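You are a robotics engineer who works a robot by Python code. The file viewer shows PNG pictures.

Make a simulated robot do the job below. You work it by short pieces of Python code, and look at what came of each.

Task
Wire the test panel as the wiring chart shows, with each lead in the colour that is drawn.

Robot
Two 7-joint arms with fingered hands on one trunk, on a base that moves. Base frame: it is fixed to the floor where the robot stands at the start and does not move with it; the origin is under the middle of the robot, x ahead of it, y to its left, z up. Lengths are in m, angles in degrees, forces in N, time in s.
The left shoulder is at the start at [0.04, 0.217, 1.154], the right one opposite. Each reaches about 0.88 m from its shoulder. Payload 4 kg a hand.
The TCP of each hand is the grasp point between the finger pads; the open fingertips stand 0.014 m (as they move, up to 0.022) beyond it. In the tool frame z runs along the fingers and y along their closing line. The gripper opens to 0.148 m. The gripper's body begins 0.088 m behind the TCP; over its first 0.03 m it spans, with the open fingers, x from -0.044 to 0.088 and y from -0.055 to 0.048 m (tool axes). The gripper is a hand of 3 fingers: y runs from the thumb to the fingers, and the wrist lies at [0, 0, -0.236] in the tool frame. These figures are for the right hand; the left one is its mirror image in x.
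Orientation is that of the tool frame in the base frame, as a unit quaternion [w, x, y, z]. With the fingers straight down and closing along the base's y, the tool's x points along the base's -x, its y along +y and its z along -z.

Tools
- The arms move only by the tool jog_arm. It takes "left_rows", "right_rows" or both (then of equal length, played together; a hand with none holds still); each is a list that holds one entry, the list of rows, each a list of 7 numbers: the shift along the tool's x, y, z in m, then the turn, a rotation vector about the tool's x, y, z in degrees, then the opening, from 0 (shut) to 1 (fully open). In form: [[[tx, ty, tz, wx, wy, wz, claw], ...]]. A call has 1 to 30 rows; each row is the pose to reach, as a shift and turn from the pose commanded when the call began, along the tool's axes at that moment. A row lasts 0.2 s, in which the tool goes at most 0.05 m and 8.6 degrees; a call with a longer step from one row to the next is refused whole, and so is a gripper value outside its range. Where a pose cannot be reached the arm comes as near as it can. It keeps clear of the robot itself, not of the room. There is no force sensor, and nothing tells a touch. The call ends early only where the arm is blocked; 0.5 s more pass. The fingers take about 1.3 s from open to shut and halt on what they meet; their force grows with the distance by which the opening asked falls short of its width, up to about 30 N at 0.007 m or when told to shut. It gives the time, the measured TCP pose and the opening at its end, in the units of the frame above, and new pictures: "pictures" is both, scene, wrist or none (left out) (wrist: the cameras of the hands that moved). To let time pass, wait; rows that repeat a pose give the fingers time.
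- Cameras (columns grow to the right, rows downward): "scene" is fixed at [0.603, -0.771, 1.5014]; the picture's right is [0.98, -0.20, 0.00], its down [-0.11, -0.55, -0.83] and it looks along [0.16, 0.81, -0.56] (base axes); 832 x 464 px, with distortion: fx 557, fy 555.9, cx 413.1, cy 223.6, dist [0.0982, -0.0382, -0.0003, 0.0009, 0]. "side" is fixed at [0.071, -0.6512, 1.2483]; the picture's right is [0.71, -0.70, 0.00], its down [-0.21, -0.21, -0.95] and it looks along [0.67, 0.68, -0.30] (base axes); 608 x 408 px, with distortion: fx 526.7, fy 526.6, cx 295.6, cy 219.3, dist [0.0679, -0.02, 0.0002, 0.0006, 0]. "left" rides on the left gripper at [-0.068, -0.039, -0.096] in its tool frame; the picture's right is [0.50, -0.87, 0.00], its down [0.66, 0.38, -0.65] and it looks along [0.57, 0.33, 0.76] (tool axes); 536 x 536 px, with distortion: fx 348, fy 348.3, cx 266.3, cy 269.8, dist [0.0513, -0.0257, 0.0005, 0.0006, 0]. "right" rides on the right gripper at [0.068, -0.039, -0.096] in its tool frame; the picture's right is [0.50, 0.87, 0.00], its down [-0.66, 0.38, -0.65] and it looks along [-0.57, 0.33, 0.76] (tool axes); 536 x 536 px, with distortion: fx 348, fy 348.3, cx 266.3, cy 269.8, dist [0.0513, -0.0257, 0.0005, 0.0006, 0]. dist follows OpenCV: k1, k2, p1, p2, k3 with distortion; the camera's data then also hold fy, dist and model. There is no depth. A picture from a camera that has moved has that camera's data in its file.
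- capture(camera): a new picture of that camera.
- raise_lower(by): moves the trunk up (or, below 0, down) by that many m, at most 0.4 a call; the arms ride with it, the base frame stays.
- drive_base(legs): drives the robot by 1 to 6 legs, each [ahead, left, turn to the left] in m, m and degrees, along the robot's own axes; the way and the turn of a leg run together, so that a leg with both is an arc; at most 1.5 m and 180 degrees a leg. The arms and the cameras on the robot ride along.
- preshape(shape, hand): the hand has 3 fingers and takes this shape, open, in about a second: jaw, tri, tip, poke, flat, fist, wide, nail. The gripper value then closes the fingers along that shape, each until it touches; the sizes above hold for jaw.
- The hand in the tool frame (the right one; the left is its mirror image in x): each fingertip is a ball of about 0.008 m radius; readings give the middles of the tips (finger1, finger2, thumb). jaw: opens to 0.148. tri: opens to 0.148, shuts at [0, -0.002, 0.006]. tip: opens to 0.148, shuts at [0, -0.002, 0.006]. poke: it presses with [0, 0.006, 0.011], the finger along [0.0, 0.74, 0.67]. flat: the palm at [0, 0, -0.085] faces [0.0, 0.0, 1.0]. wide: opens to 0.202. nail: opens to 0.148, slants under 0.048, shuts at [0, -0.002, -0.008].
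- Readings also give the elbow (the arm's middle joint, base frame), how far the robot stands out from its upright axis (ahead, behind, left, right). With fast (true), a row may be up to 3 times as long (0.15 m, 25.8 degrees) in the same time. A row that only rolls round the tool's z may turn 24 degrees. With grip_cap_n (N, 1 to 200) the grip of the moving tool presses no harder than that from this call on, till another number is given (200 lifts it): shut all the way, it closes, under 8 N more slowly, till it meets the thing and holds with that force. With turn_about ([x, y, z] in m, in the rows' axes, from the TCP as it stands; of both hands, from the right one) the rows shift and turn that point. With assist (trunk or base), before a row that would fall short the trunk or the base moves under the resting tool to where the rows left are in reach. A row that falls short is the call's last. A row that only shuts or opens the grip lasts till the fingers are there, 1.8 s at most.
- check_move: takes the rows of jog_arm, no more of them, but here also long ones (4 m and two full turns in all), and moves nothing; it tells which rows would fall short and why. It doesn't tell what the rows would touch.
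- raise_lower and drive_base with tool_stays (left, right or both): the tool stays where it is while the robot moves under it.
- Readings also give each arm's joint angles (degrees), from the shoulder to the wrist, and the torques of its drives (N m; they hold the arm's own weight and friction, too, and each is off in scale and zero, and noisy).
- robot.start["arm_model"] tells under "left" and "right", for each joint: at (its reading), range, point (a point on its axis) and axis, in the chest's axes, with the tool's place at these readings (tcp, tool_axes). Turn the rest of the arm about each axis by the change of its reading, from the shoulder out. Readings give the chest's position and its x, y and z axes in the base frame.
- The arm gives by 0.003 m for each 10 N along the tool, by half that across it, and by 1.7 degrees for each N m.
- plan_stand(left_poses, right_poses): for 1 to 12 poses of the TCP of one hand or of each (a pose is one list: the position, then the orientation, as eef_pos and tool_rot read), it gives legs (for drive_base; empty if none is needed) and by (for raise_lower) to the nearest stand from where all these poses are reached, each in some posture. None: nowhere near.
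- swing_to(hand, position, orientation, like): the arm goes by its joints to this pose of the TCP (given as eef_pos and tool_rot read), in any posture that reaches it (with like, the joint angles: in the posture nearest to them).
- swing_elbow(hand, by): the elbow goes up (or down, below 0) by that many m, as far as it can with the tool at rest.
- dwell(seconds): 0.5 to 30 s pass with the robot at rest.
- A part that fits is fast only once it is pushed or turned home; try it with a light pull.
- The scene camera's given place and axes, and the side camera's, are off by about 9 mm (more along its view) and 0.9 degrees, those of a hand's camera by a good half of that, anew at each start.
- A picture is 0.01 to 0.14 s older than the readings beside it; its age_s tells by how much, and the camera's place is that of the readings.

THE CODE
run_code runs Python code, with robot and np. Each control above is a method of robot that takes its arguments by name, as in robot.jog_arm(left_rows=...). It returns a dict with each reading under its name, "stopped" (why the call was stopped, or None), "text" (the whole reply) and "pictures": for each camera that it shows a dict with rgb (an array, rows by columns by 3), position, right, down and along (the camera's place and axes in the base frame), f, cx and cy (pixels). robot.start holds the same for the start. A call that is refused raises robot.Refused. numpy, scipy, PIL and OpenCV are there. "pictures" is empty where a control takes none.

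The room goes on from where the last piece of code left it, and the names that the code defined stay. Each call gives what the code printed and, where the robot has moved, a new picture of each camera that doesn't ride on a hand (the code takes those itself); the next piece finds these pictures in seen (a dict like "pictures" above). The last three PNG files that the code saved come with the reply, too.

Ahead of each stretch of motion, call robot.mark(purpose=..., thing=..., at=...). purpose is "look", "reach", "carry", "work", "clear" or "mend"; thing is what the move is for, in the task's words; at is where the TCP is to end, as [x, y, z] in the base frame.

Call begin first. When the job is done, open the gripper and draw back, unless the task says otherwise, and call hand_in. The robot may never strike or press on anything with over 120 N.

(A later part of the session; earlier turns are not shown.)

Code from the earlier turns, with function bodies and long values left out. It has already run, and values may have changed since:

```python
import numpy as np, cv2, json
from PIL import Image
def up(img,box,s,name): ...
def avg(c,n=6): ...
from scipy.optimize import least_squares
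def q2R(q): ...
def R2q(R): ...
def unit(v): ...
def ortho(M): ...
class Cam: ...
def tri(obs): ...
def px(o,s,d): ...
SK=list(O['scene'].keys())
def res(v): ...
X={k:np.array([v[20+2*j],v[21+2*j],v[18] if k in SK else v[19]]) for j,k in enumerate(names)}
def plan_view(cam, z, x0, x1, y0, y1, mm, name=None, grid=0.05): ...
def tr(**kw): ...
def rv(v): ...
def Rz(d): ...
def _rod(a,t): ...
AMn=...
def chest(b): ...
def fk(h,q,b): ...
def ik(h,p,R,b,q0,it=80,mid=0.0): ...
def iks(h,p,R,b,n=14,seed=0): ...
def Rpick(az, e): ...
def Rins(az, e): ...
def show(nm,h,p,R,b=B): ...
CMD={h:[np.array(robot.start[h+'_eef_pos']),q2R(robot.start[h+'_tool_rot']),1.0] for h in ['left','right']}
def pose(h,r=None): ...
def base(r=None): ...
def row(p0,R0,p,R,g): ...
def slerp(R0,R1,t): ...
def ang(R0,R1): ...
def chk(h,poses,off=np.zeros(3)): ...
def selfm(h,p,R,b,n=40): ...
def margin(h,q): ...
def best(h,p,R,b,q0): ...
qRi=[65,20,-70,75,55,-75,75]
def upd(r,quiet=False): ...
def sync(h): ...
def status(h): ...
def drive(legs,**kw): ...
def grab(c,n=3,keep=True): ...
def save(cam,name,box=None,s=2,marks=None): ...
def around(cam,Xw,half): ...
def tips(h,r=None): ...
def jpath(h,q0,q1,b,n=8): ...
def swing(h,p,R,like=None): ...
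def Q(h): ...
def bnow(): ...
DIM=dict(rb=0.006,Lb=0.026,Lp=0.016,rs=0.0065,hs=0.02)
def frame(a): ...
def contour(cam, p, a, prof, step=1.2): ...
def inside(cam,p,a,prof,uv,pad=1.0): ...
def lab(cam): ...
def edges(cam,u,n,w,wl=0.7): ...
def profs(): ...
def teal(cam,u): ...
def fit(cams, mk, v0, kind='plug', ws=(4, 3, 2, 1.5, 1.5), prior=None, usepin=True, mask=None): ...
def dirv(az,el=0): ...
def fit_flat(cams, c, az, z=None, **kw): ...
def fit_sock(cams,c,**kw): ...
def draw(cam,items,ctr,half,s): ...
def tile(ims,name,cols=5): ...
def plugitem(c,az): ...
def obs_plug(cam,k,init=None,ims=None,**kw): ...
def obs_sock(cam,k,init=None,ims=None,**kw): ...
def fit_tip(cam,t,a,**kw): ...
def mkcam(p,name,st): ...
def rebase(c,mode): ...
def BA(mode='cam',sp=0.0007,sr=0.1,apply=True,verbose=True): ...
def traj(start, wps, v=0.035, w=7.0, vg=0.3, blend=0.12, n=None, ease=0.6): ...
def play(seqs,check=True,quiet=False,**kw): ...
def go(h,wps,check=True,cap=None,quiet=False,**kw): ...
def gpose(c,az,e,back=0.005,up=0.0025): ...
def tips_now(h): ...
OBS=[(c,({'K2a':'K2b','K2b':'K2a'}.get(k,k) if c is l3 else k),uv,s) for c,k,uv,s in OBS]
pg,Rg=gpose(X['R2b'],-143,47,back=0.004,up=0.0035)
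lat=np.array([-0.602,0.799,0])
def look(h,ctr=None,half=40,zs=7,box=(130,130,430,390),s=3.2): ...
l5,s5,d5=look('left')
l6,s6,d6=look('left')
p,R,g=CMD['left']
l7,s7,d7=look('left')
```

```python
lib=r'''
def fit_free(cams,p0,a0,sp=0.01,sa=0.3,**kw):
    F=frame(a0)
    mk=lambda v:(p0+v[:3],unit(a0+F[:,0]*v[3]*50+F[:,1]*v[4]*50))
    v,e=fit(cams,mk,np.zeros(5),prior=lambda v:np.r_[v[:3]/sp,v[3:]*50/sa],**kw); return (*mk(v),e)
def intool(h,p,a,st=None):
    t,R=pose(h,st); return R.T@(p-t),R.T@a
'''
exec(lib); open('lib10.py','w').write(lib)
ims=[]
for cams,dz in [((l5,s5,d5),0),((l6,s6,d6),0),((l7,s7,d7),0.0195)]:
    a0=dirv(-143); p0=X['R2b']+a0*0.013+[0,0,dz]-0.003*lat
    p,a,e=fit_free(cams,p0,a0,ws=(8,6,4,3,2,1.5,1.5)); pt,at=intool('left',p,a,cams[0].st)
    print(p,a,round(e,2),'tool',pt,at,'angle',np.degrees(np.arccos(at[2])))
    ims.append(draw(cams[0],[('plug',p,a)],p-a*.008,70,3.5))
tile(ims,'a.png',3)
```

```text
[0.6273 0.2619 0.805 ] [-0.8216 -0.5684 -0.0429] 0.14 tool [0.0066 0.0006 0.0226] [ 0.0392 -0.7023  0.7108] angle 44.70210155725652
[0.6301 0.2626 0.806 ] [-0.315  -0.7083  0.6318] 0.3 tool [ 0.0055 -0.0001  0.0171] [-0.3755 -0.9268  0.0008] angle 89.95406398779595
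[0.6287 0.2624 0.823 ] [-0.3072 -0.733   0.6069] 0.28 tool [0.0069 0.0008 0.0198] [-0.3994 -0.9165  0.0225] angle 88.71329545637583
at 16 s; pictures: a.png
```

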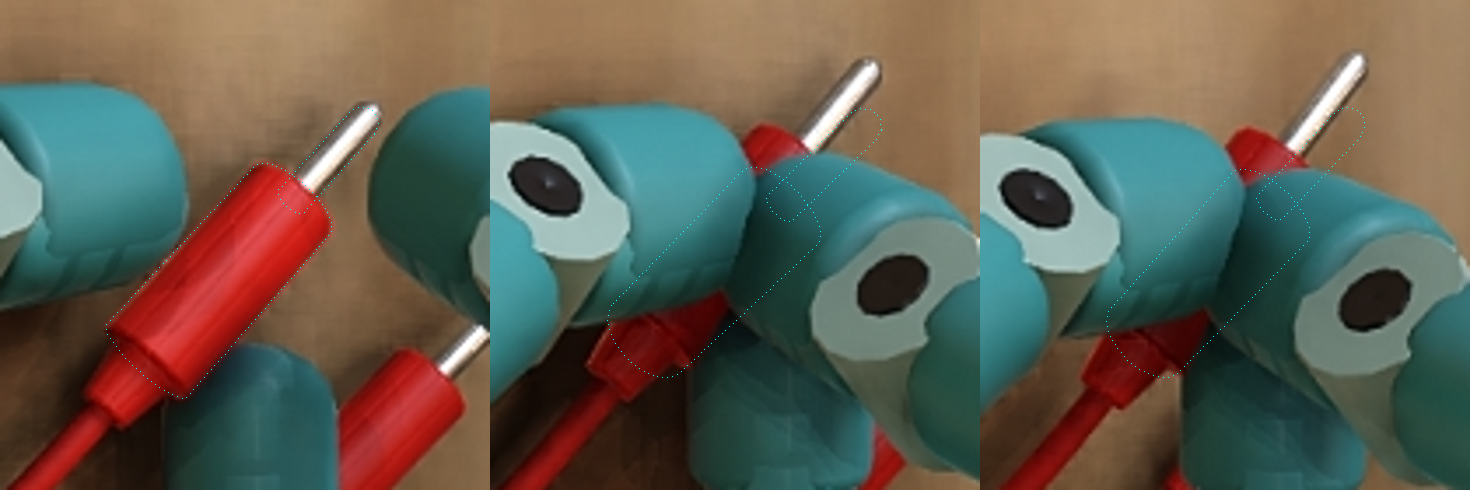

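```python
lib=r'''
def seed(h,cam,tip,rear,x0=0.0,Lr=0.049):
    t,R=pose(h,cam.st); d1=cam.ray(np.array(tip,float)); d2=cam.ray(np.array(rear,float))
    def f(v):
        A=cam.p+d1*v[0]; B=cam.p+d2*v[1]
        return [(np.linalg.norm(A-B)-Lr)/0.0005,((A-t)@R[:,0]-x0)/0.004,((B-t)@R[:,0]-x0)/0.003]
    v=least_squares(f,[0.14,0.13]).x; A=cam.p+d1*v[0]; B=cam.p+d2*v[1]; a=unit(A-B); return A-a*0.016,a
'''
exec(lib); open('lib11.py','w').write(lib)
ims=[]
for cams,tip,rear in [((l6,s6,d6),(570,261),(328,556)),((l7,s7,d7),(566,246),(333,553))]:
    p0,a0=seed('left',cams[0],np.array(tip)/3.2+129.5,np.array(rear)/3.2+129.5); print('seed',intool('left',p0,a0,cams[0].st))
    p,a,e=fit_free(cams,p0,a0,sp=0.002,sa=0.06,ws=(3,2,1.5,1.5)); pt,at=intool('left',p,a,cams[0].st)
    print(p,a,round(e,2),'tool',pt,at,'angle',np.degrees(np.arccos(at[2])))
    ims+=[draw(cams[0],[('plug',p,a)],p-a*.008,70,3),draw(cams[1],[('plug',p,a)],p,21,10),draw(cams[2],[('plug',p,a)],p,21,10)]
tile(ims,'a.png',3)
```

```text
seed (array([ 0.0004, -0.0048,  0.0173]), array([ 0.0161, -0.664 ,  0.7476]))
[0.6283 0.2574 0.8054] [-0.7881 -0.6146 -0.034 ] 0.31 tool [ 0.0025 -0.003   0.0206] [-0.0179 -0.7065  0.7075] angle 44.96714312610329
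seed (array([-0.0008, -0.005 ,  0.0164]), array([-0.0329, -0.671 ,  0.7408]))
[0.6294 0.2566 0.8251] [-0.7395 -0.6731  0.0022] 0.26 tool [ 0.0019 -0.0028  0.0203] [-0.0926 -0.7308  0.6763] angle 47.44452159902814
at 16 s; pictures: a.png
```

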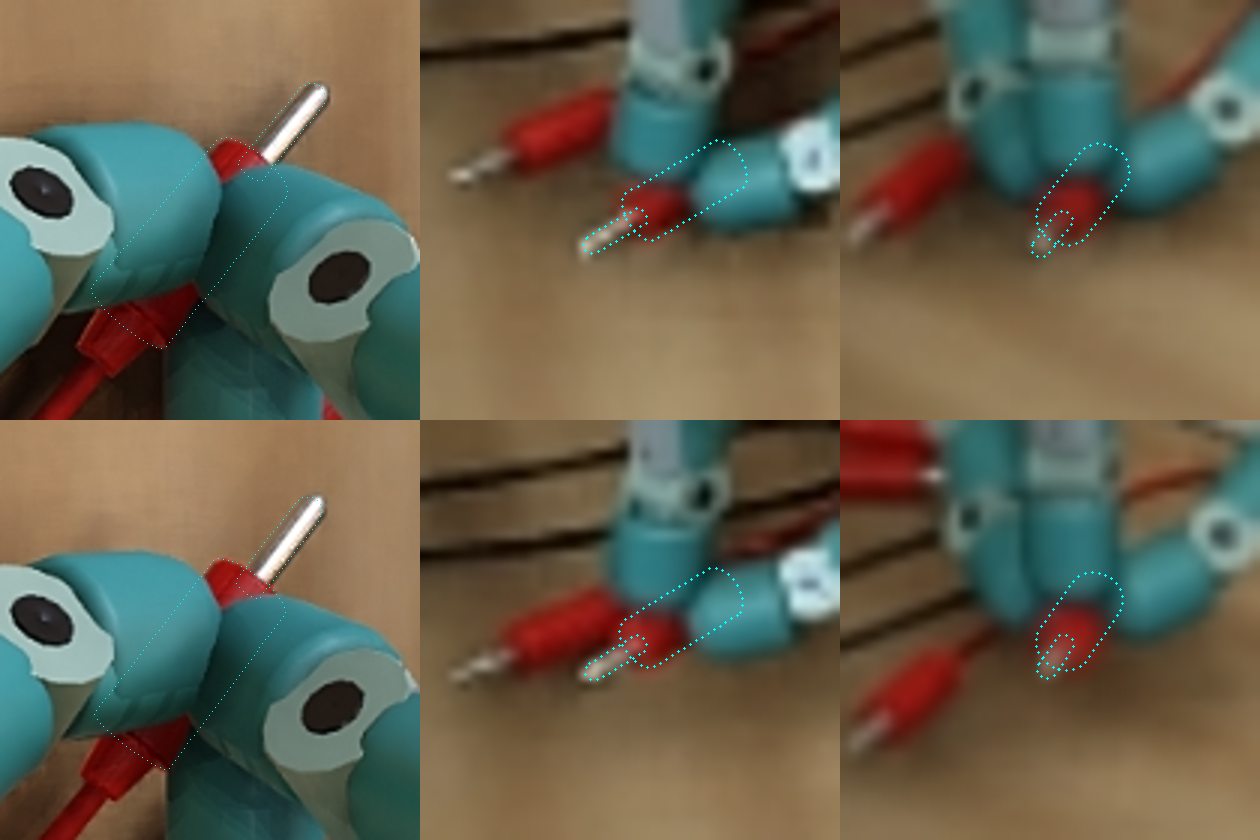

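```python
p,R,g=CMD['left']
go('left',[(p+[0.015,0.01,0.14],R,0.0)],v=0.025)
l8,s8,d8=look('left',half=90,ctr=pose('left')[0]-[0,0,.07]); print(tips('left'))
```

```text
left joints allow a turn about the tool's z of : [30.0, -320.0]
left t 18.0 p [0.6596 0.2763 0.9785] err mm [ 1.2  0.5 -1. ] deg 0.13 gap 0.0022 q [  91.   39.  -92.   83.  -86.  117. -137.] elb [0.5637, 0.5424, 1.1583]
   tips [[-0.0091, 0.0034, 0.006], [0.0097, 0.0031, 0.0053], [-0.0002, -0.0024, 0.0041]] tau [12.71, -0.61, 8.04, -0.45, 0.99, 0.26, 0.06]
[[0.6638 0.2681 0.9718]
 [0.6527 0.2833 0.9725]
 [0.6561 0.2734 0.9771]]
at 18 s; pictures: scene, side, a.png
```

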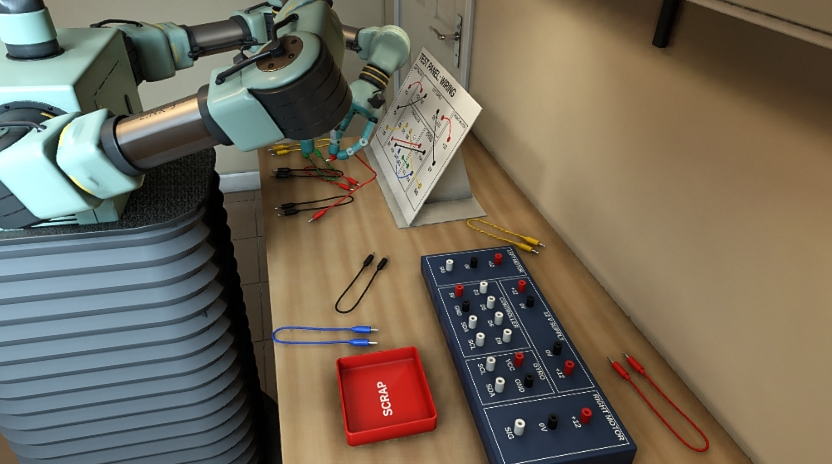

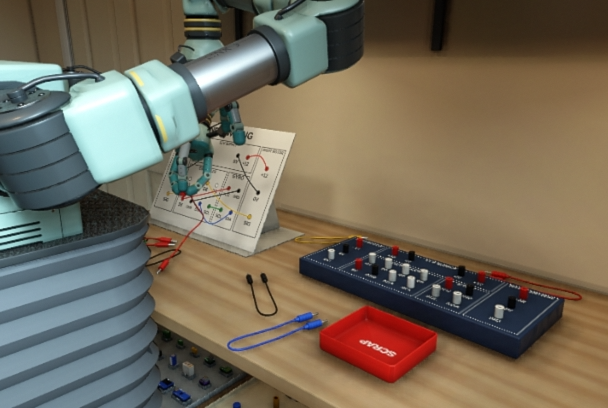

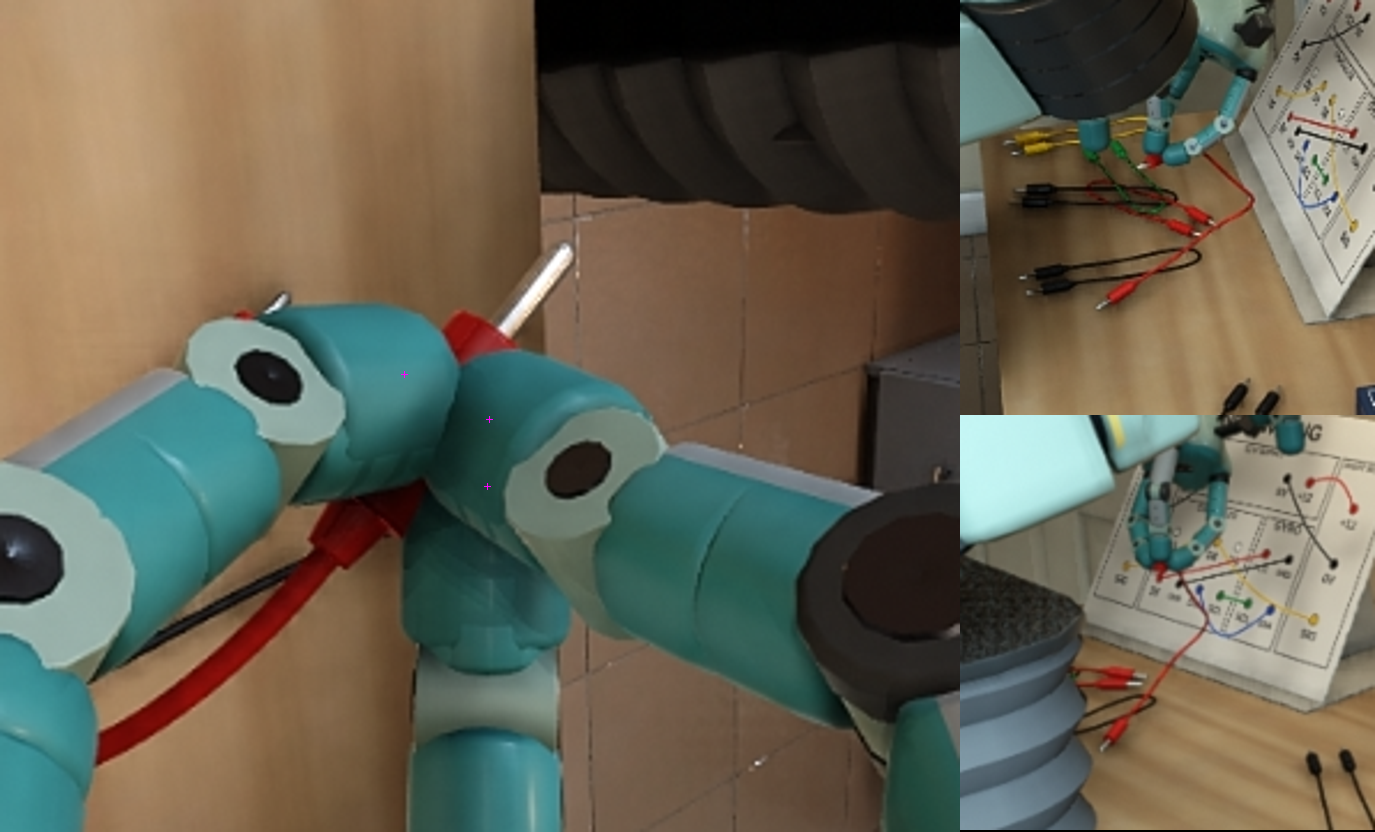

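```python
b=bnow(); print(b)
pR=np.array([0.68,-0.04,0.95]); RR=Rins(35,45)
o=selfm('right',pR,RR,b)
m,qr=best('right',pR,RR,b,qRi); print(m,qr); jpath('right',Q('right'),qr,b)
lib=r'''
def simpath(h,q0,seq,b,mid=6,show=True,every=3):
    q=np.array(q0,float); worst=999
    for i,x in enumerate(seq):
        m=AMn[h]; lo,hi=m['rng'][:,0]+2,m['rng'][:,1]-2
        pp,RR,pts,axs=fk(h,q,b); J=np.vstack([np.cross(axs,pp-pts).T,0.25*axs.T]); N=np.eye(7)-np.linalg.pinv(J)@J
        u=(q-(lo+hi)/2)/((hi-lo)/2); q=q+N@(-mid*u**5)
        q,e=ik(h,x[0],x[1],b,q); worst=min(worst,margin(h,q) if e<1e-3 else -1)
        if show and (i%every==0 or i==len(seq)-1):
            pts=fk(h,q,b)[2]; print(i,np.round(q),'e',round(e,4),'tcp',np.round(x[0],2),'wr',pts[5].round(2),'el',pts[3].round(2))
    return worst,q
'''
exec(lib); open('lib12.py','w').write(lib)
pA=np.array([0.76,0.14,1.16]); RA=Rins(-45,45); print(ang(CMD['left'][1],RA))
seq=traj(tuple(CMD['left']),[(np.array([0.70,0.24,1.10]),slerp(CMD['left'][1],RA,0.4),0),(pA,RA,0)])
print(len(seq),simpath('left',Q('left'),seq,b)); print(chk('left',[x[:2] for x in seq])['text'])
```

```text
(0.2208, 0.1172, np.float64(0.10313229174076934), 1.1563)
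    4 [ 114.   54. -132.  140. -160.   51. -115.] elbow [ 0.48 -0.38  1.23]
    4 [ 110.   56. -126.  140.   50.  -53.   88.] elbow [ 0.48 -0.39  1.22]
    4 [  78.   61.  -85.  140. -152.   71. -146.] elbow [ 0.46 -0.4   1.12]
    4 [  94.   60. -105.  140.   60.  -62.   79.] elbow [ 0.47 -0.4   1.16]
    4 [  28.   22.   -7.  140.  104. -145.   67.] elbow [ 0.45 -0.23  0.87]
    4 [  32.   35.  -19.  140.   93. -122.   63.] elbow [ 0.45 -0.3   0.91]
    4 [ 69.  60. -74. 140.  70. -76.  71.] elbow [ 0.46 -0.4   1.09]
    4 [-59. 130.  39. 140.  39. -47.  99.] elbow [ 0.49 -0.37  1.26]
    4 [-51. 140.  24. 140.  21. -41. 120.] elbow [ 0.5  -0.32  1.32]
    2 [  47.   53.  -46.  140. -156.   93. -170.] elbow [ 0.45 -0.38  1.01]
    2 [ -63.  128.   44.  140. -162.   49. -111.] elbow [ 0.48 -0.38  1.25]
3.8757402619906713 [ 62.8809  58.8769 -66.5029 140.1243  72.6553 -79.8223  68.9331]
0.0 tcp [0.598 0.095 1.124] z [ 0.01  0.   -1.  ] wrist [0.6  0.1  1.36] elb [ 0.6  -0.17  1.28]
0.12 tcp [0.553 0.132 1.11 ] z [-0.24  0.3  -0.92] wrist [0.61 0.06 1.33] elb [ 0.6  -0.21  1.25]
0.25 tcp [0.508 0.168 1.141] z [-0.47  0.6  -0.65] wrist [0.62 0.03 1.29] elb [ 0.6  -0.24  1.21]
0.38 tcp [0.499 0.19  1.203] z [-0.51  0.83 -0.24] wrist [ 0.62 -0.    1.26] elb [ 0.58 -0.27  1.18]
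0.5 tcp [0.547 0.189 1.256] z [-0.29  0.95  0.13] wrist [ 0.61 -0.04  1.23] elb [ 0.57 -0.3   1.15]
0.62 tcp [0.632 0.162 1.256] z [0.12 0.96 0.26] wrist [ 0.6  -0.06  1.19] elb [ 0.55 -0.33  1.12]
0.75 tcp [0.708 0.112 1.185] z [0.51 0.86 0.09] wrist [ 0.59 -0.09  1.16] elb [ 0.52 -0.35  1.1 ]
0.88 tcp [0.728 0.043 1.067] z [ 0.68  0.67 -0.3 ] wrist [ 0.57 -0.11  1.14] elb [ 0.49 -0.38  1.08]
1.0 tcp [ 0.68 -0.04  0.95] z [ 0.58  0.41 -0.71] wrist [ 0.54 -0.14  1.12] elb [ 0.46 -0.4   1.07]
114.23845749895854
0 [  92.   39.  -92.   83.  -87.  117. -139.] e 0.0001 tcp [0.66 0.27 0.99] wr [0.78 0.37 1.16] el [0.56 0.54 1.17]
3 [  97.   37.  -91.   86.  -90.  116. -143.] e 0.0 tcp [0.67 0.26 1.02] wr [0.77 0.34 1.22] el [0.57 0.53 1.2 ]
6 [ 104.   36.  -89.   89.  -93.  113. -149.] e 0.0 tcp [0.69 0.25 1.07] wr [0.75 0.32 1.29] el [0.56 0.52 1.24]
9 [ 109.   35.  -87.   94.  -98.  105. -154.] e 0.0 tcp [0.71 0.22 1.11] wr [0.71 0.29 1.33] el [0.56 0.52 1.26]
12 [ 111.   34.  -85.  101. -103.   95. -158.] e 0.0 tcp [0.73 0.19 1.13] wr [0.68 0.27 1.34] el [0.56 0.51 1.27]
15 [ 111.   34.  -84.  106. -109.   84. -160.] e 0.0 tcp [0.75 0.16 1.15] wr [0.65 0.26 1.34] el [0.56 0.52 1.27]
18 [ 110.   35.  -85.  109. -113.   75. -163.] e 0.0 tcp [0.76 0.14 1.16] wr [0.64 0.26 1.33] el [0.56 0.52 1.27]
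19 [ 110.   35.  -85.  110. -114.   72. -163.] e 0.0 tcp [0.76 0.14 1.16] wr [0.64 0.26 1.33] el [0.56 0.52 1.27]
20 (np.float64(8.969032619816147), array([ 110.3032,   34.7269,  -85.3347,  109.8591, -114.0359,   72.4753, -163.031 ]))
every row is in reach
left fingertips at the last pose, as now bent (base frame): [[0.759, 0.129, 1.158], [0.771, 0.143, 1.158], [0.76, 0.14, 1.155]]
at 18 s; pictures: scene, side
```

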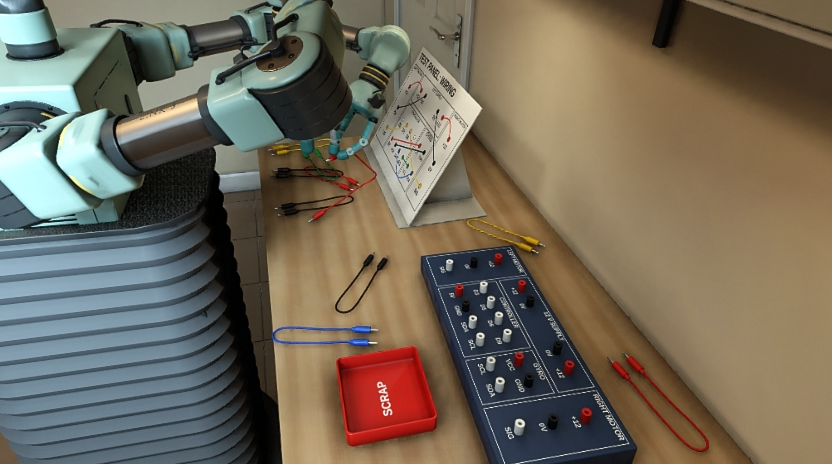

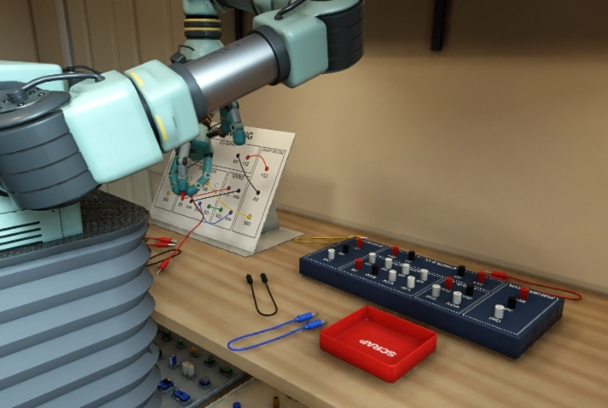

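```python
pR=np.array([0.80,-0.10,1.0]); RR=Rins(10,45)
m,qr=best('right',pR,RR,b,qRi); print(m,qr); jpath('right',Q('right'),qr,b)
robot.mark(purpose='reach',thing='second plug of the red lead',at=[0.84,0.0,0.97])
swing('right',pR,RR,qr)
r2=grab('right'); save(r2,'a.png',marks=[X[k] for k in SK]+list(tips('right')))
```

```text
22.91186192506767 [ 75.7618  51.7796 -69.2297 121.0881  77.5285 -92.7949  85.0996]
0.0 tcp [0.598 0.095 1.124] z [ 0.01  0.   -1.  ] wrist [0.6  0.1  1.36] elb [ 0.6  -0.17  1.28]
0.12 tcp [0.563 0.144 1.123] z [-0.22  0.33 -0.92] wrist [0.61 0.07 1.34] elb [ 0.6  -0.2   1.26]
0.25 tcp [0.532 0.191 1.168] z [-0.41  0.66 -0.63] wrist [0.63 0.04 1.32] elb [ 0.6  -0.23  1.23]
0.38 tcp [0.545 0.218 1.245] z [-0.4   0.89 -0.2 ] wrist [0.64 0.01 1.29] elb [ 0.59 -0.25  1.21]
0.5 tcp [0.618 0.209 1.307] z [-0.12  0.98  0.17] wrist [ 0.65 -0.02  1.27] elb [ 0.58 -0.28  1.18]
0.62 tcp [0.727 0.162 1.309] z [0.33 0.9  0.29] wrist [ 0.65 -0.05  1.24] elb [ 0.56 -0.3   1.16]
0.75 tcp [0.817 0.086 1.234] z [0.72 0.69 0.08] wrist [ 0.65 -0.08  1.22] elb [ 0.55 -0.33  1.14]
0.88 tcp [ 0.844 -0.006  1.114] z [ 0.85  0.41 -0.32] wrist [ 0.64 -0.1   1.19] elb [ 0.53 -0.35  1.12]
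1.0 tcp [ 0.8 -0.1  1. ] z [ 0.7   0.12 -0.71] wrist [ 0.64 -0.13  1.17] elb [ 0.5  -0.37  1.11]
right t 24.7 p [ 0.8    -0.1018  0.999 ] err mm [ 0.  -1.8 -1. ] deg 0.37 gap 0.148 q [ 77.  52. -69. 122.  79. -93.  86.] elb [0.5013, -0.3689, 1.1065]
   tips [[0.0705, 0.0408, 0.0054], [-0.0709, 0.0418, 0.0065], [0.0004, -0.0822, 0.0065]] tau [16.17, 1.78, 8.8, -1.08, -0.41, -0.14, 0.12]
at 26 s; pictures: scene, side, a.png
```

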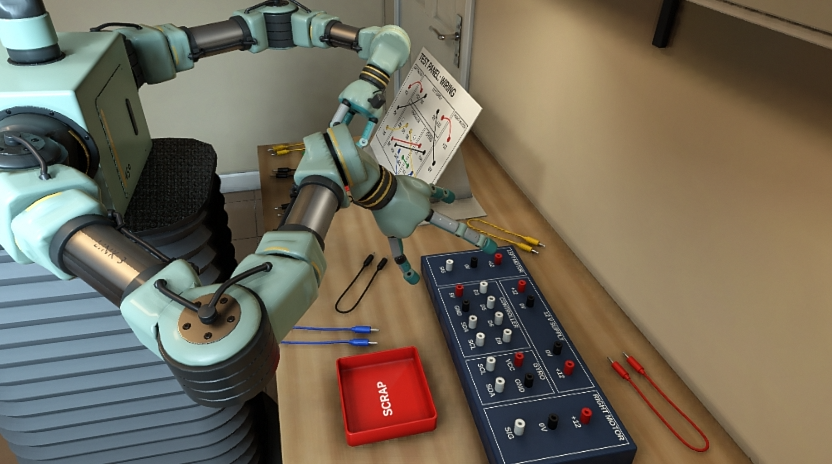

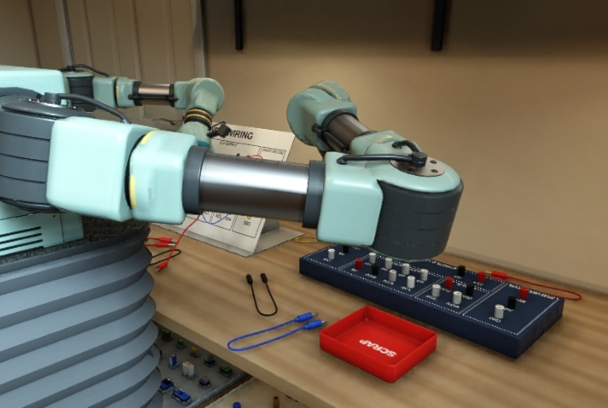

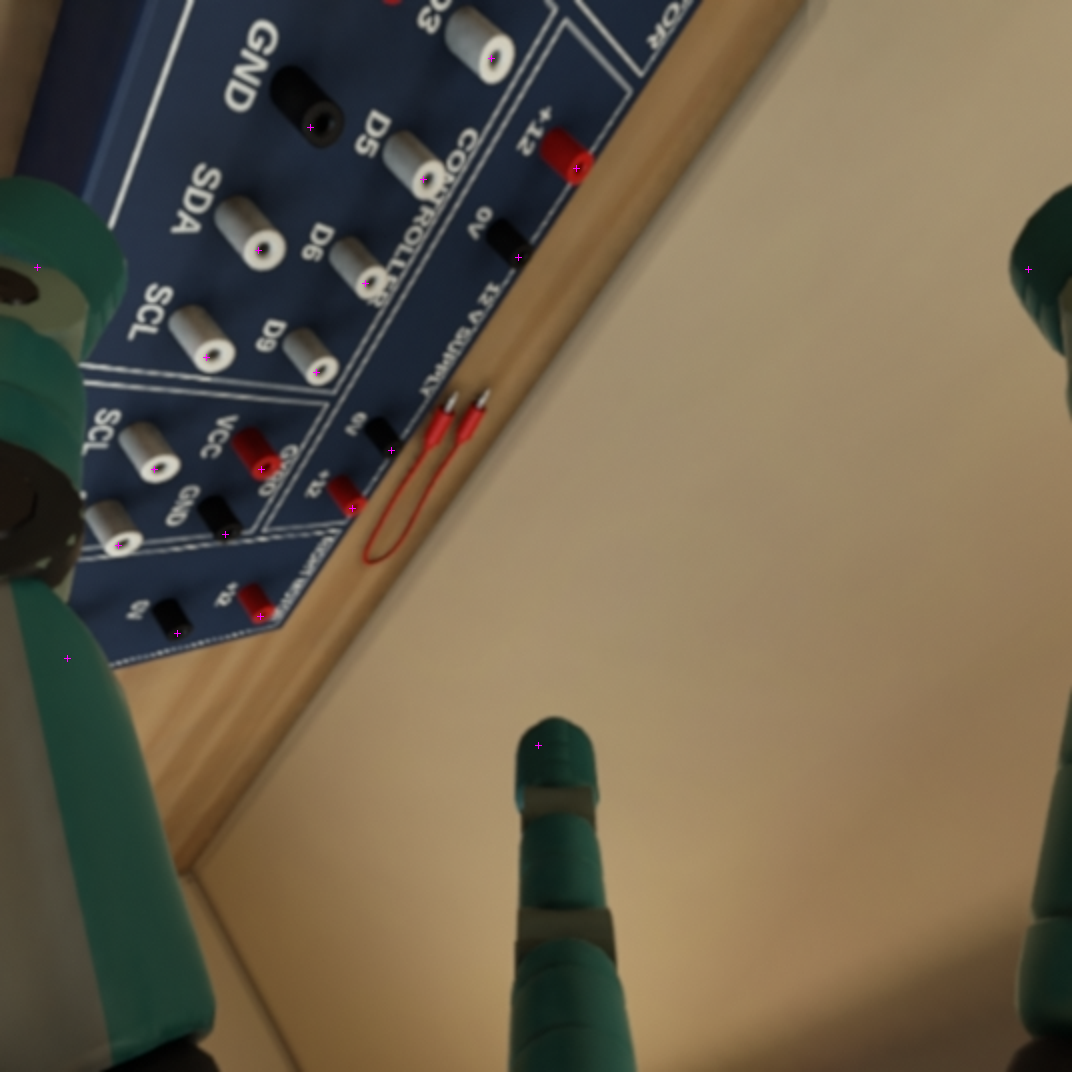

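```python
ims=[]
for k,uv in dict(GND=(322,124),D3=(496,59),D5=(428,180),SDA=(264,250),D6=(369,281),SCL=(214,355),D9=(320,370),GSCL=(161,467),VCC=(265,468),GSDA=(123,543),SL12=(579,168),SR12=(354,506),R12=(263,613),R0V=(179,631)).items():
    c,e=obs_sock(r2,k,np.array(uv)/2-.25,ims=ims,ws=(3,2,1.5,1.5))
tile(ims,'a.png',7)
for mode in ['eef','cam']: BA(mode)
for k in SK: print(k,X[k])
```

```text
eef cost 117.0 n 344 z [0.8601 0.8061] [0.001 0.001]
  scene [ 1.7  2.5 -1.7] [ 0.08  0.27 -1.01] sd [1.8 1.5 1.9]
  side [ 1.5 -5.7 -7.5] [-0.43  0.16 -0.12] sd [2.2 2.2 1.8]
  left [-3.  -3.7 -0.1] [ 0.4  -0.   -0.21] sd [1.2 1.3 1.1]
  right [-2.4  0.7  0.6] [-0.34 -0.16  0.3 ] sd [1.  1.  0.7]
   pic 7 right [ 0.1 -0.4  0.5] [ 0.04 -0.05 -0.02]
   pic 1 right [-0.2  0.4  0. ] [-0.01 -0.04  0.09]
   pic 0 left [-0.1 -0.   0.1] [-0.   -0.04  0.04]
   pic 2 left [-0.3  0.3 -0.1] [ 0.01  0.01 -0.06]
   pic 11 left [ 0.2 -0.5 -0. ] [ 0.04  0.02 -0.01]
   pic 27 right [ 0.1  0.1 -0.5] [-0.06  0.08 -0.04]
cam cost 115.9 n 344 z [0.8604 0.8064] [0.001 0.001]
  scene [-0.2  2.5  0.6] [ 0.11  0.34 -1.03] sd [1.8 1.5 1.9]
  side [ 0.2 -5.5 -5.1] [-0.41  0.2  -0.12] sd [2.2 2.2 1.8]
  left [-2.6 -5.   0.3] [ 0.39 -0.03 -0.17] sd [1.2 1.3 1.1]
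  right [-2.8  1.1  0.8] [-0.31 -0.11  0.38] sd [1.  1.  0.7]
   pic 7 right [-0.  -0.2  0.2] [-0.01 -0.06 -0.01]
   pic 1 right [ 0.2  0.2 -0.1] [0.01 0.02 0.03]
   pic 0 left [-0.2  0.1  0. ] [-0.01 -0.05  0.05]
   pic 2 left [-0.4  0.4  0.2] [ 0.   -0.01 -0.05]
   pic 11 left [ 0.5 -0.7 -0.2] [ 0.05  0.05 -0.02]
   pic 27 right [-0.3  0.  -0.1] [-0.03  0.03  0.02]
LSIG [0.8397 0.0207 0.8604]
L0V [0.8871 0.0214 0.8604]
L12 [0.9351 0.0224 0.8604]
V5 [ 0.8386 -0.052   0.8604]
GND [ 0.8385 -0.0918  0.8604]
SDA [ 0.8401 -0.1322  0.8604]
SCL [ 0.8408 -0.1723  0.8604]
D3 [ 0.8838 -0.0515  0.8604]
D5 [ 0.8838 -0.0915  0.8604]
D6 [ 0.8844 -0.1314  0.8604]
D9 [ 0.8855 -0.1715  0.8604]
SL12 [ 0.951  -0.0605  0.8604]
SL0V [ 0.9518 -0.1002  0.8604]
SR0V [ 0.9543 -0.2097  0.8604]
SR12 [ 0.9544 -0.2501  0.8604]
GSCL [ 0.8416 -0.2233  0.8604]
GSDA [ 0.8423 -0.2633  0.8604]
VCC [ 0.8861 -0.2224  0.8604]
GGND [ 0.8873 -0.2622  0.8604]
RSIG [ 0.8451 -0.3351  0.8604]
R0V [ 0.8932 -0.3337  0.8604]
R12 [ 0.9407 -0.3334  0.8604]
at 26 s; pictures: a.png
```

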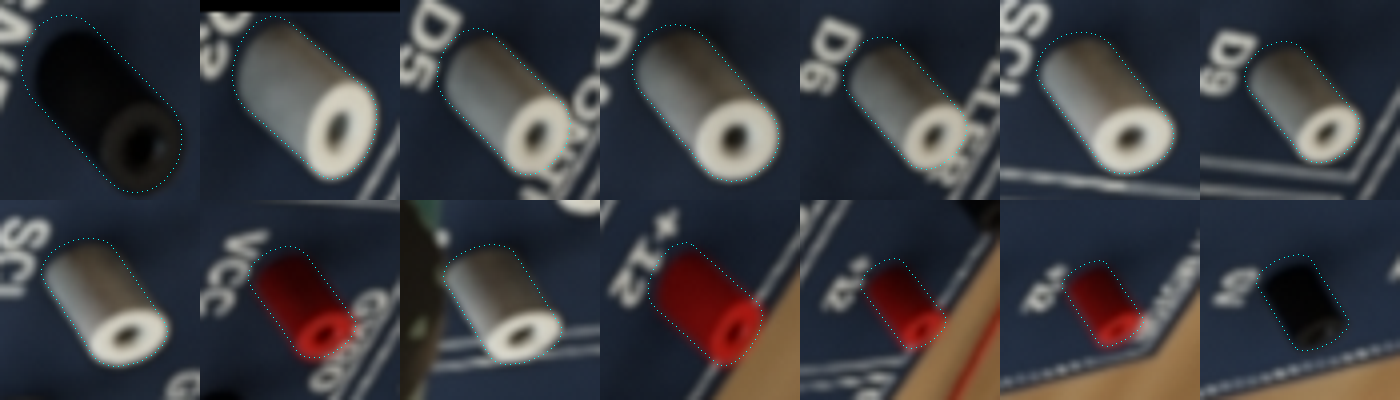

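```python
DIM['hs']=0.018
old=OBS; OBS=[o for o in old if o[1] not in SK]
for c,k,uv,s in old:
    if k in SK: obs_sock(c,k,uv,ws=(2,1.5,1.5))
BA('cam',verbose=False); print(X['L12'],X['SL12'],X['R2b'])
R0=CMD['left'][1]; RA=Rins(-45,45)
seq=traj(tuple(CMD['left']),[(np.array([0.68,0.26,1.11]),slerp(R0,RA,0.3),0),(np.array([0.74,0.18,1.21]),slerp(R0,RA,0.65),0),(np.array([0.83,0.07,1.24]),RA,0)],w=6.5)
print(len(seq),simpath('left',Q('left'),seq,bnow(),every=5))
robot.mark(purpose='carry',thing='red lead',at=[0.83,0.07,1.24])
play({'left':seq})
l9,s9,d9=look('left',half=130,ctr=pose('left')[0]-[0,0,.14])
```

```text
[0.9352 0.0221 0.8597] [ 0.9512 -0.0606  0.8597] [0.6371 0.2705 0.806 ]
0 [  94.   39.  -94.   82.  -85.  118. -139.] e 0.0 tcp [0.66 0.27 0.99] wr [0.78 0.37 1.17] el [0.56 0.54 1.17]
5 [ 106.   37.  -91.   87.  -90.  118. -149.] e 0.0 tcp [0.68 0.26 1.08] wr [0.75 0.34 1.29] el [0.56 0.53 1.24]
10 [ 118.   30.  -88.   85.  -96.  111. -162.] e 0.0 tcp [0.72 0.21 1.17] wr [0.71 0.28 1.4 ] el [0.55 0.49 1.31]
15 [ 126.   22.  -97.   83.  -90.   82. -170.] e 0.0046 tcp [0.78 0.13 1.22] wr [0.69 0.22 1.42] el [0.54 0.44 1.35]
20 [ 131.   18. -110.   82.  -82.   53. -170.] e 0.0314 tcp [0.83 0.07 1.24] wr [0.7 0.2 1.4] el [0.53 0.42 1.38]
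21 (-1, array([ 131.4499,   18.131 , -110.4741,   82.1233,  -81.5183,   52.8671, -170.    ]))
CHECK left hand would fall short: row 17, 18, 19, 20, 21 (row 17: joint 7 at its end (1 is at the shoulder); short by 0.009 m and 3.0 degrees; another posture of the arm reaches the last pose; with assist the robot looks for a place from which the rows are in reach)
left fingertips at the last pose, as now bent (base frame): [[0.829, 0.059, 1.238], [0.841, 0.073, 1.238], [0.83, 0.07, 1.235]]
Traceback (most recent call last):
  File "code34", line 11, in <module>
    play({'left':seq})
    ~~~~^^^^^^^^^^^^^^
RuntimeError: would fall short
at 26 s; pictures: scene, side
```

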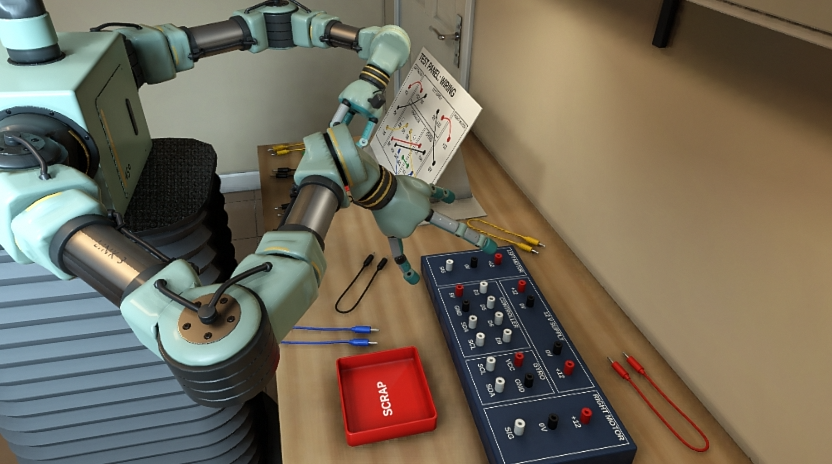

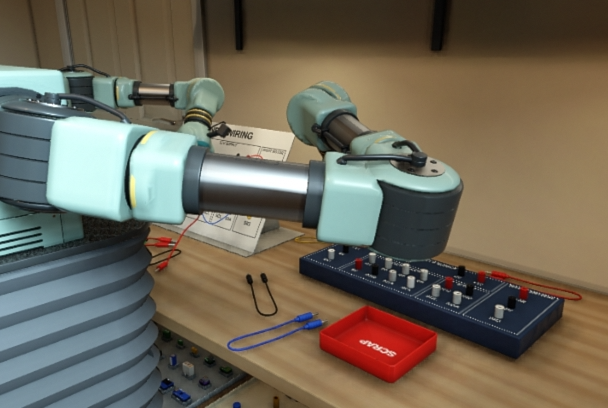

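```python
for az,e,rl in [(-45,45,0),(-65,45,0),(-25,45,0),(-45,60,0),(-45,50,25),(-45,50,-25),(-30,55,-20)]:
    RA=Rins(az,e)@Rz(rl)
    seq=traj(tuple(CMD['left']),[(np.array([0.68,0.26,1.10]),slerp(R0,RA,0.3),0),(np.array([0.74,0.18,1.19]),slerp(R0,RA,0.65),0),(np.array([0.83,0.07,1.21]),RA,0)],w=6.5)
    w,q=simpath('left',Q('left'),seq,bnow(),show=False); print(az,e,rl,len(seq),round(w),q.round())
```

```text
-45 45 0 21 -1 [ 122.   19. -100.   85.  -95.   60. -170.]
-65 45 0 23 -1 [ 116.   27.  -92.   93. -104.   55. -170.]
-25 45 0 19 21 [ 120.   14.  -92.   86. -119.   80. -150.]
-45 60 0 20 -1 [ 126.   16. -103.   78.  -93.   71. -170.]
-45 50 25 24 -1 [ 134.   23. -114.   92. -100.   48. -170.]
-45 50 -25 17 14 [ 114.   16.  -84.   77. -106.   82. -158.]
-30 55 -20 16 22 [ 119.   11.  -90.   73. -110.   88. -150.]
at 26 s; pictures: none, as the robot has not moved
```

```python
RA=Rins(-22,47)
seq=traj(tuple(CMD['left']),[(np.array([0.68,0.26,1.11]),slerp(R0,RA,0.3),0),(np.array([0.74,0.18,1.20]),slerp(R0,RA,0.65),0),(np.array([0.83,0.07,1.23]),RA,0)],w=6.5)
robot.mark(purpose='carry',thing='red lead',at=[0.83,0.07,1.23])
play({'left':seq})
l9,s9,d9=look('left',half=130,ctr=pose('left')[0]-[0,0,.14])
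r3=grab('right'); save(r3,'b.png',s=1.5)
```

```text
left joints allow a turn about the tool's z of : [20.0, -350.0]
left t 31.4 p [0.8306 0.0688 1.2292] err mm [ 0.6 -1.2 -0.8] deg 0.38 gap 0.0022 q [ 121.   12.  -89.   82. -120.   88. -153.] elb [0.5724, 0.3805, 1.3414]
   tips [[-0.009, 0.0044, 0.0063], [0.0094, 0.0018, 0.0056], [-0.0002, -0.0024, 0.0041]] tau [11.41, 2.03, 7.37, -2.14, -0.64, -0.45, 0.11]
at 33 s; pictures: scene, side, a.png, b.png
```

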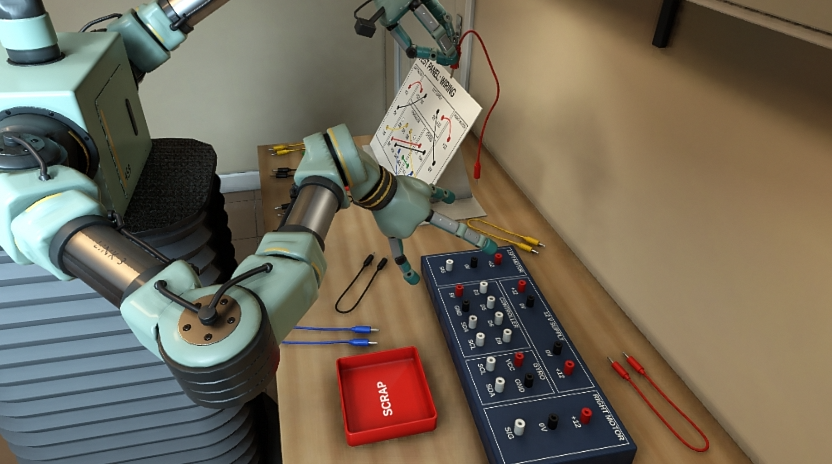

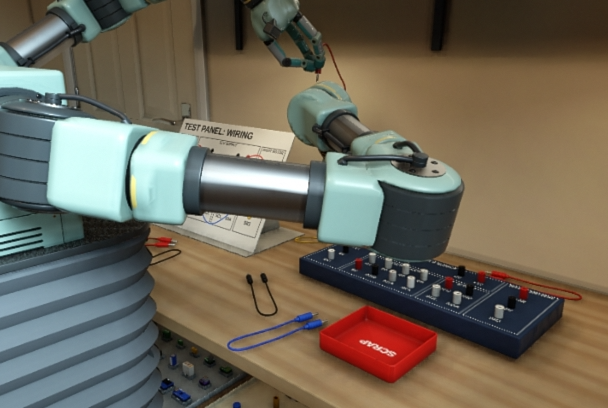

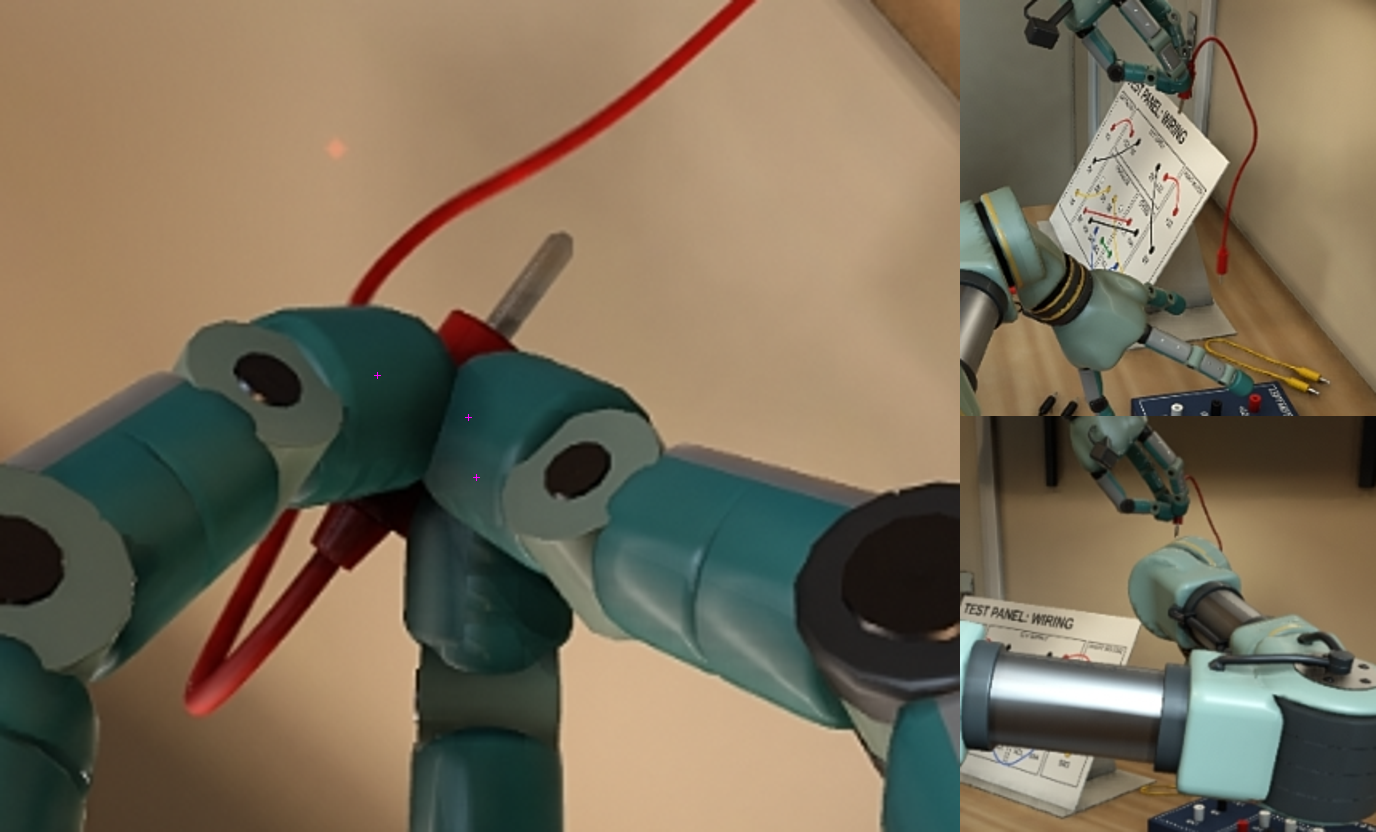

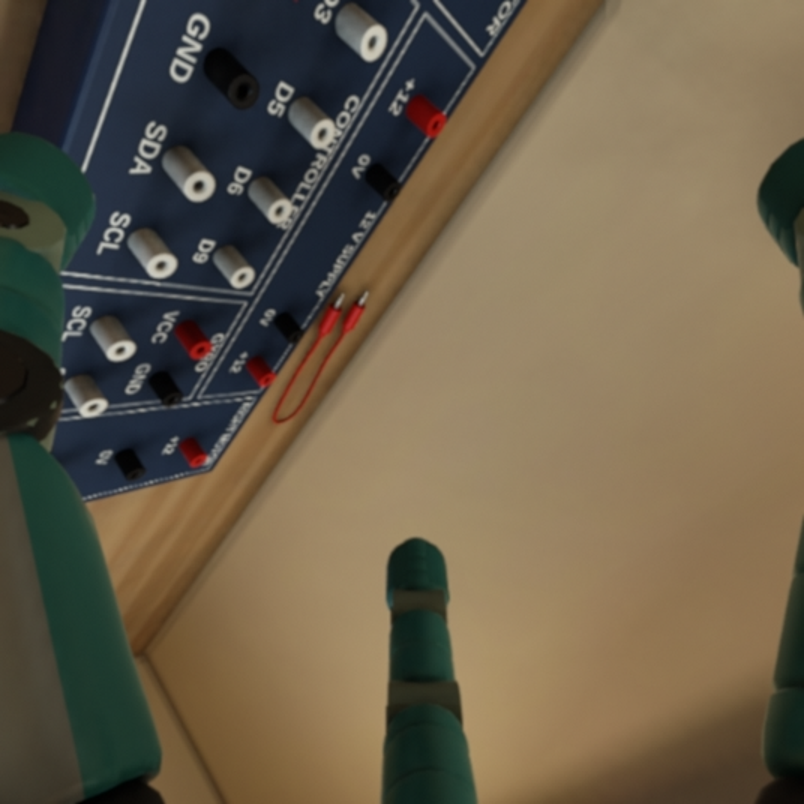

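```python
l9=grab('left',1); s9=grab('scene',1)
a=save(l9,None,s=1.5); b_=save(s9,None,box=(430,10,530,210),s=4.02)
Image.fromarray(np.hstack([a,b_[:804]])).save('a.png')
for z in [1.0,0.98,0.96,0.94]: print(s9.onz(np.array([477,171.]),z))
```

```text
Traceback (most recent call last):
  File "code37", line 4, in <module>
    Image.fromarray(np.hstack([a,b_[:804]])).save('a.png')
                    ~~~~~~~~~^^^^^^^^^^^^^^
ValueError: all the input array dimensions except for the concatenation axis must match exactly, but along dimension 0, the array at index 0 has size 804 and the array at index 1 has size 803
at 33 s; pictures: none, as the robot has not moved
```

```python
def hcat(ims,name='a.png'):
    H=max(i.shape[0] for i in ims); Image.fromarray(np.hstack([np.pad(i,((0,H-i.shape[0]),(0,0),(0,0))) for i in ims])).save(name)
hcat([a,b_])
for z in [1.0,0.98,0.96,0.94]: print(s9.onz(np.array([477,171.]),z))
```

```text
[0.9057 0.1025 1.    ]
[0.9178 0.1375 0.98  ]
[0.9299 0.1725 0.96  ]
[0.942  0.2075 0.94  ]
at 33 s; pictures: a.png
```

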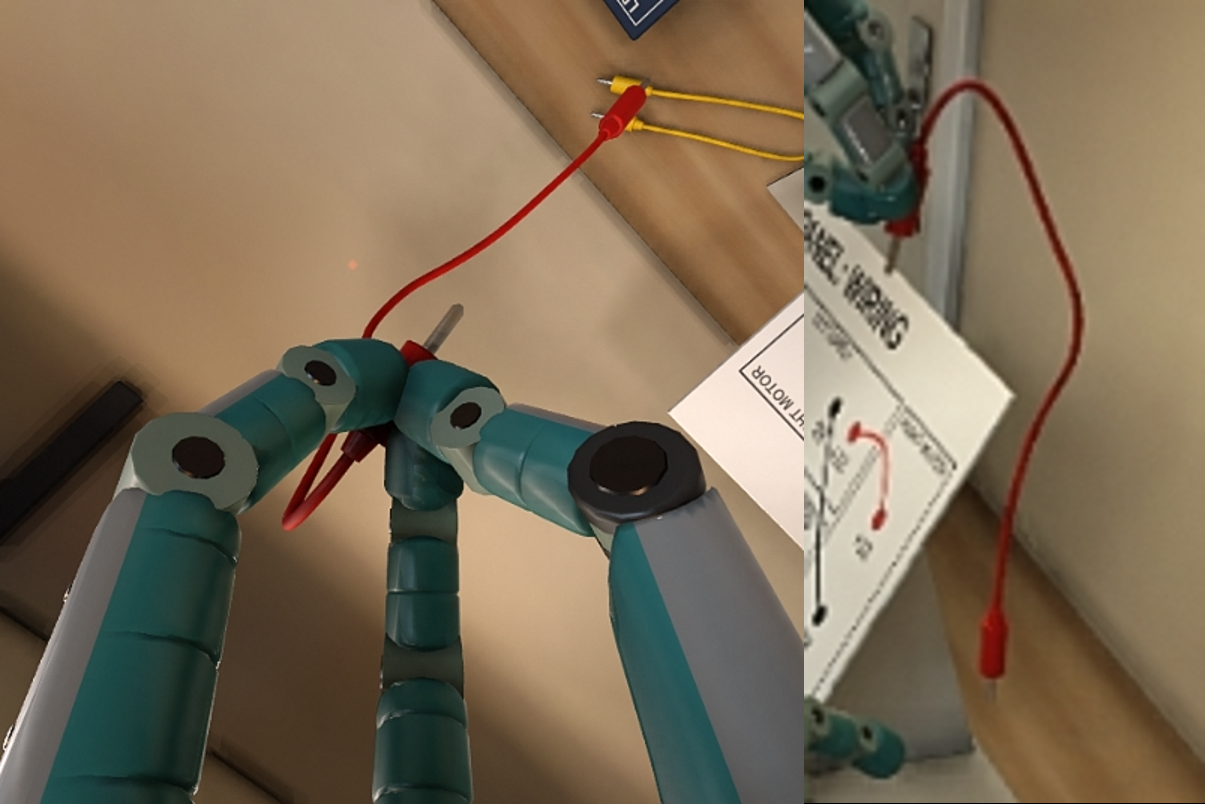

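```python
cB=tri([(l9,np.array([625,108])/1.5-.2),(s9,np.array([189/4.02+429.5,648/4.02+9.5]))]); print(cB)
pB,aB,e=fit_free([l9,s9],cB-[0,0,.013],np.array([0,0,-1.]),ws=(3,2,1.5,1.5),usepin=False); print(pB,aB,e)
hcat([draw(c,[('plug',pB,aB)],pB,30,8) for c in (l9,s9)])
for i in range(3):
    c=grab('scene',1,keep=False); print(np.abs(c.rgb[150:190,465:490].astype(int)-s9.rgb[150:190,465:490]).max())
```

```text
[0.8968 0.08   1.0135]
[0.8982 0.0803 1.0021] [ 0.0466  0.0048 -0.9989] 0.1601514244702796
4
4
4
at 33 s; pictures: a.png
```

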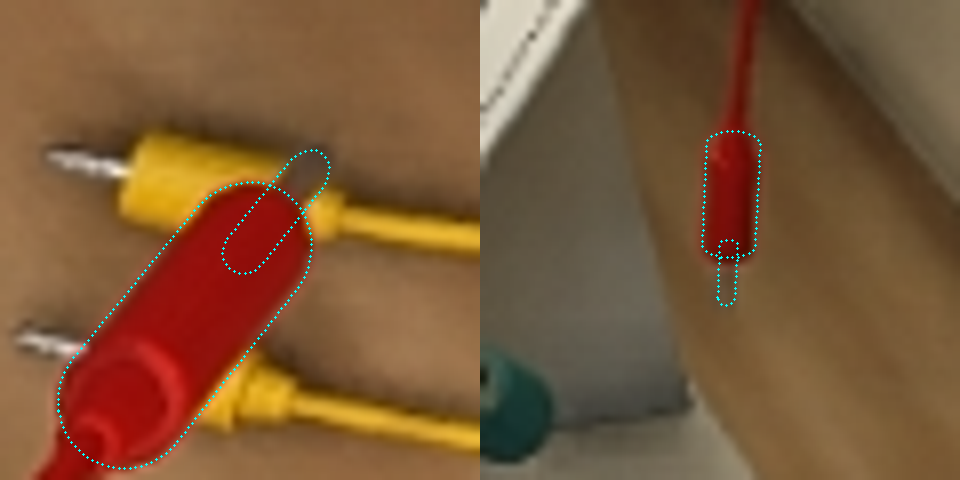

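```python
PA=np.array([0,0.0068,0.006])
def apose(pB,aB,az,e=45,along=0.017,d=0.0005):
    R=Rins(az,e); return pB-aB*along-d*dirv(az)-R@PA,R
pg,Rg=apose(pB,aB,45); print(pg)
seq=traj(tuple(CMD['right']),[(0.5*CMD['right'][0]+0.5*pg-0.02*dirv(45),slerp(CMD['right'][1],Rg,.6),0.35),(pg-0.03*dirv(45),Rg,0.2)],v=0.025,vg=0.16)
print(len(seq),simpath('right',Q('right'),seq,bnow(),every=5))
robot.mark(purpose='reach',thing='second plug of the red lead',at=[float(v) for v in pg])
play({'right':seq})
r4,s10,d10=look('right',half=60,box=(130,30,470,390),s=2.4)
```

```text
[0.8907 0.0735 1.0186]
0 [ 77.  51. -69. 120.  79. -91.  82.] e 0.0 tcp [ 0.8  -0.09  1.  ] wr [ 0.64 -0.13  1.17] el [ 0.51 -0.37  1.11]
5 [ 78.  40. -67. 103.  88. -78.  48.] e 0.0 tcp [0.85 0.   1.01] wr [ 0.71 -0.1   1.18] el [ 0.56 -0.31  1.1 ]
8 [ 79.  32. -66.  92.  93. -76.  34.] e 0.0 tcp [0.87 0.05 1.02] wr [ 0.75 -0.07  1.19] el [ 0.58 -0.27  1.1 ]
9 (np.float64(24.129493488632917), array([ 78.9019,  32.0524, -65.919 ,  92.1361,  93.0676, -75.8854,  33.6806]))
right joints allow a turn about the tool's z of : [140.0, -200.0]
right t 35.9 p [0.8694 0.0512 1.0191] err mm [-0.  -1.1  0.5] deg 0.25 gap 0.0326 q [ 79.  33. -65.  93.  93. -76.  34.] elb [0.5794, -0.2697, 1.1035]
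   tips [[0.0127, 0.0079, 0.0035], [-0.0137, 0.0082, 0.0028], [0.0002, -0.0231, 0.0044]] tau [20.5, -0.26, 9.33, -0.74, -0.01, 0.26, 0.01]
at 36 s; pictures: scene, side, a.png
```

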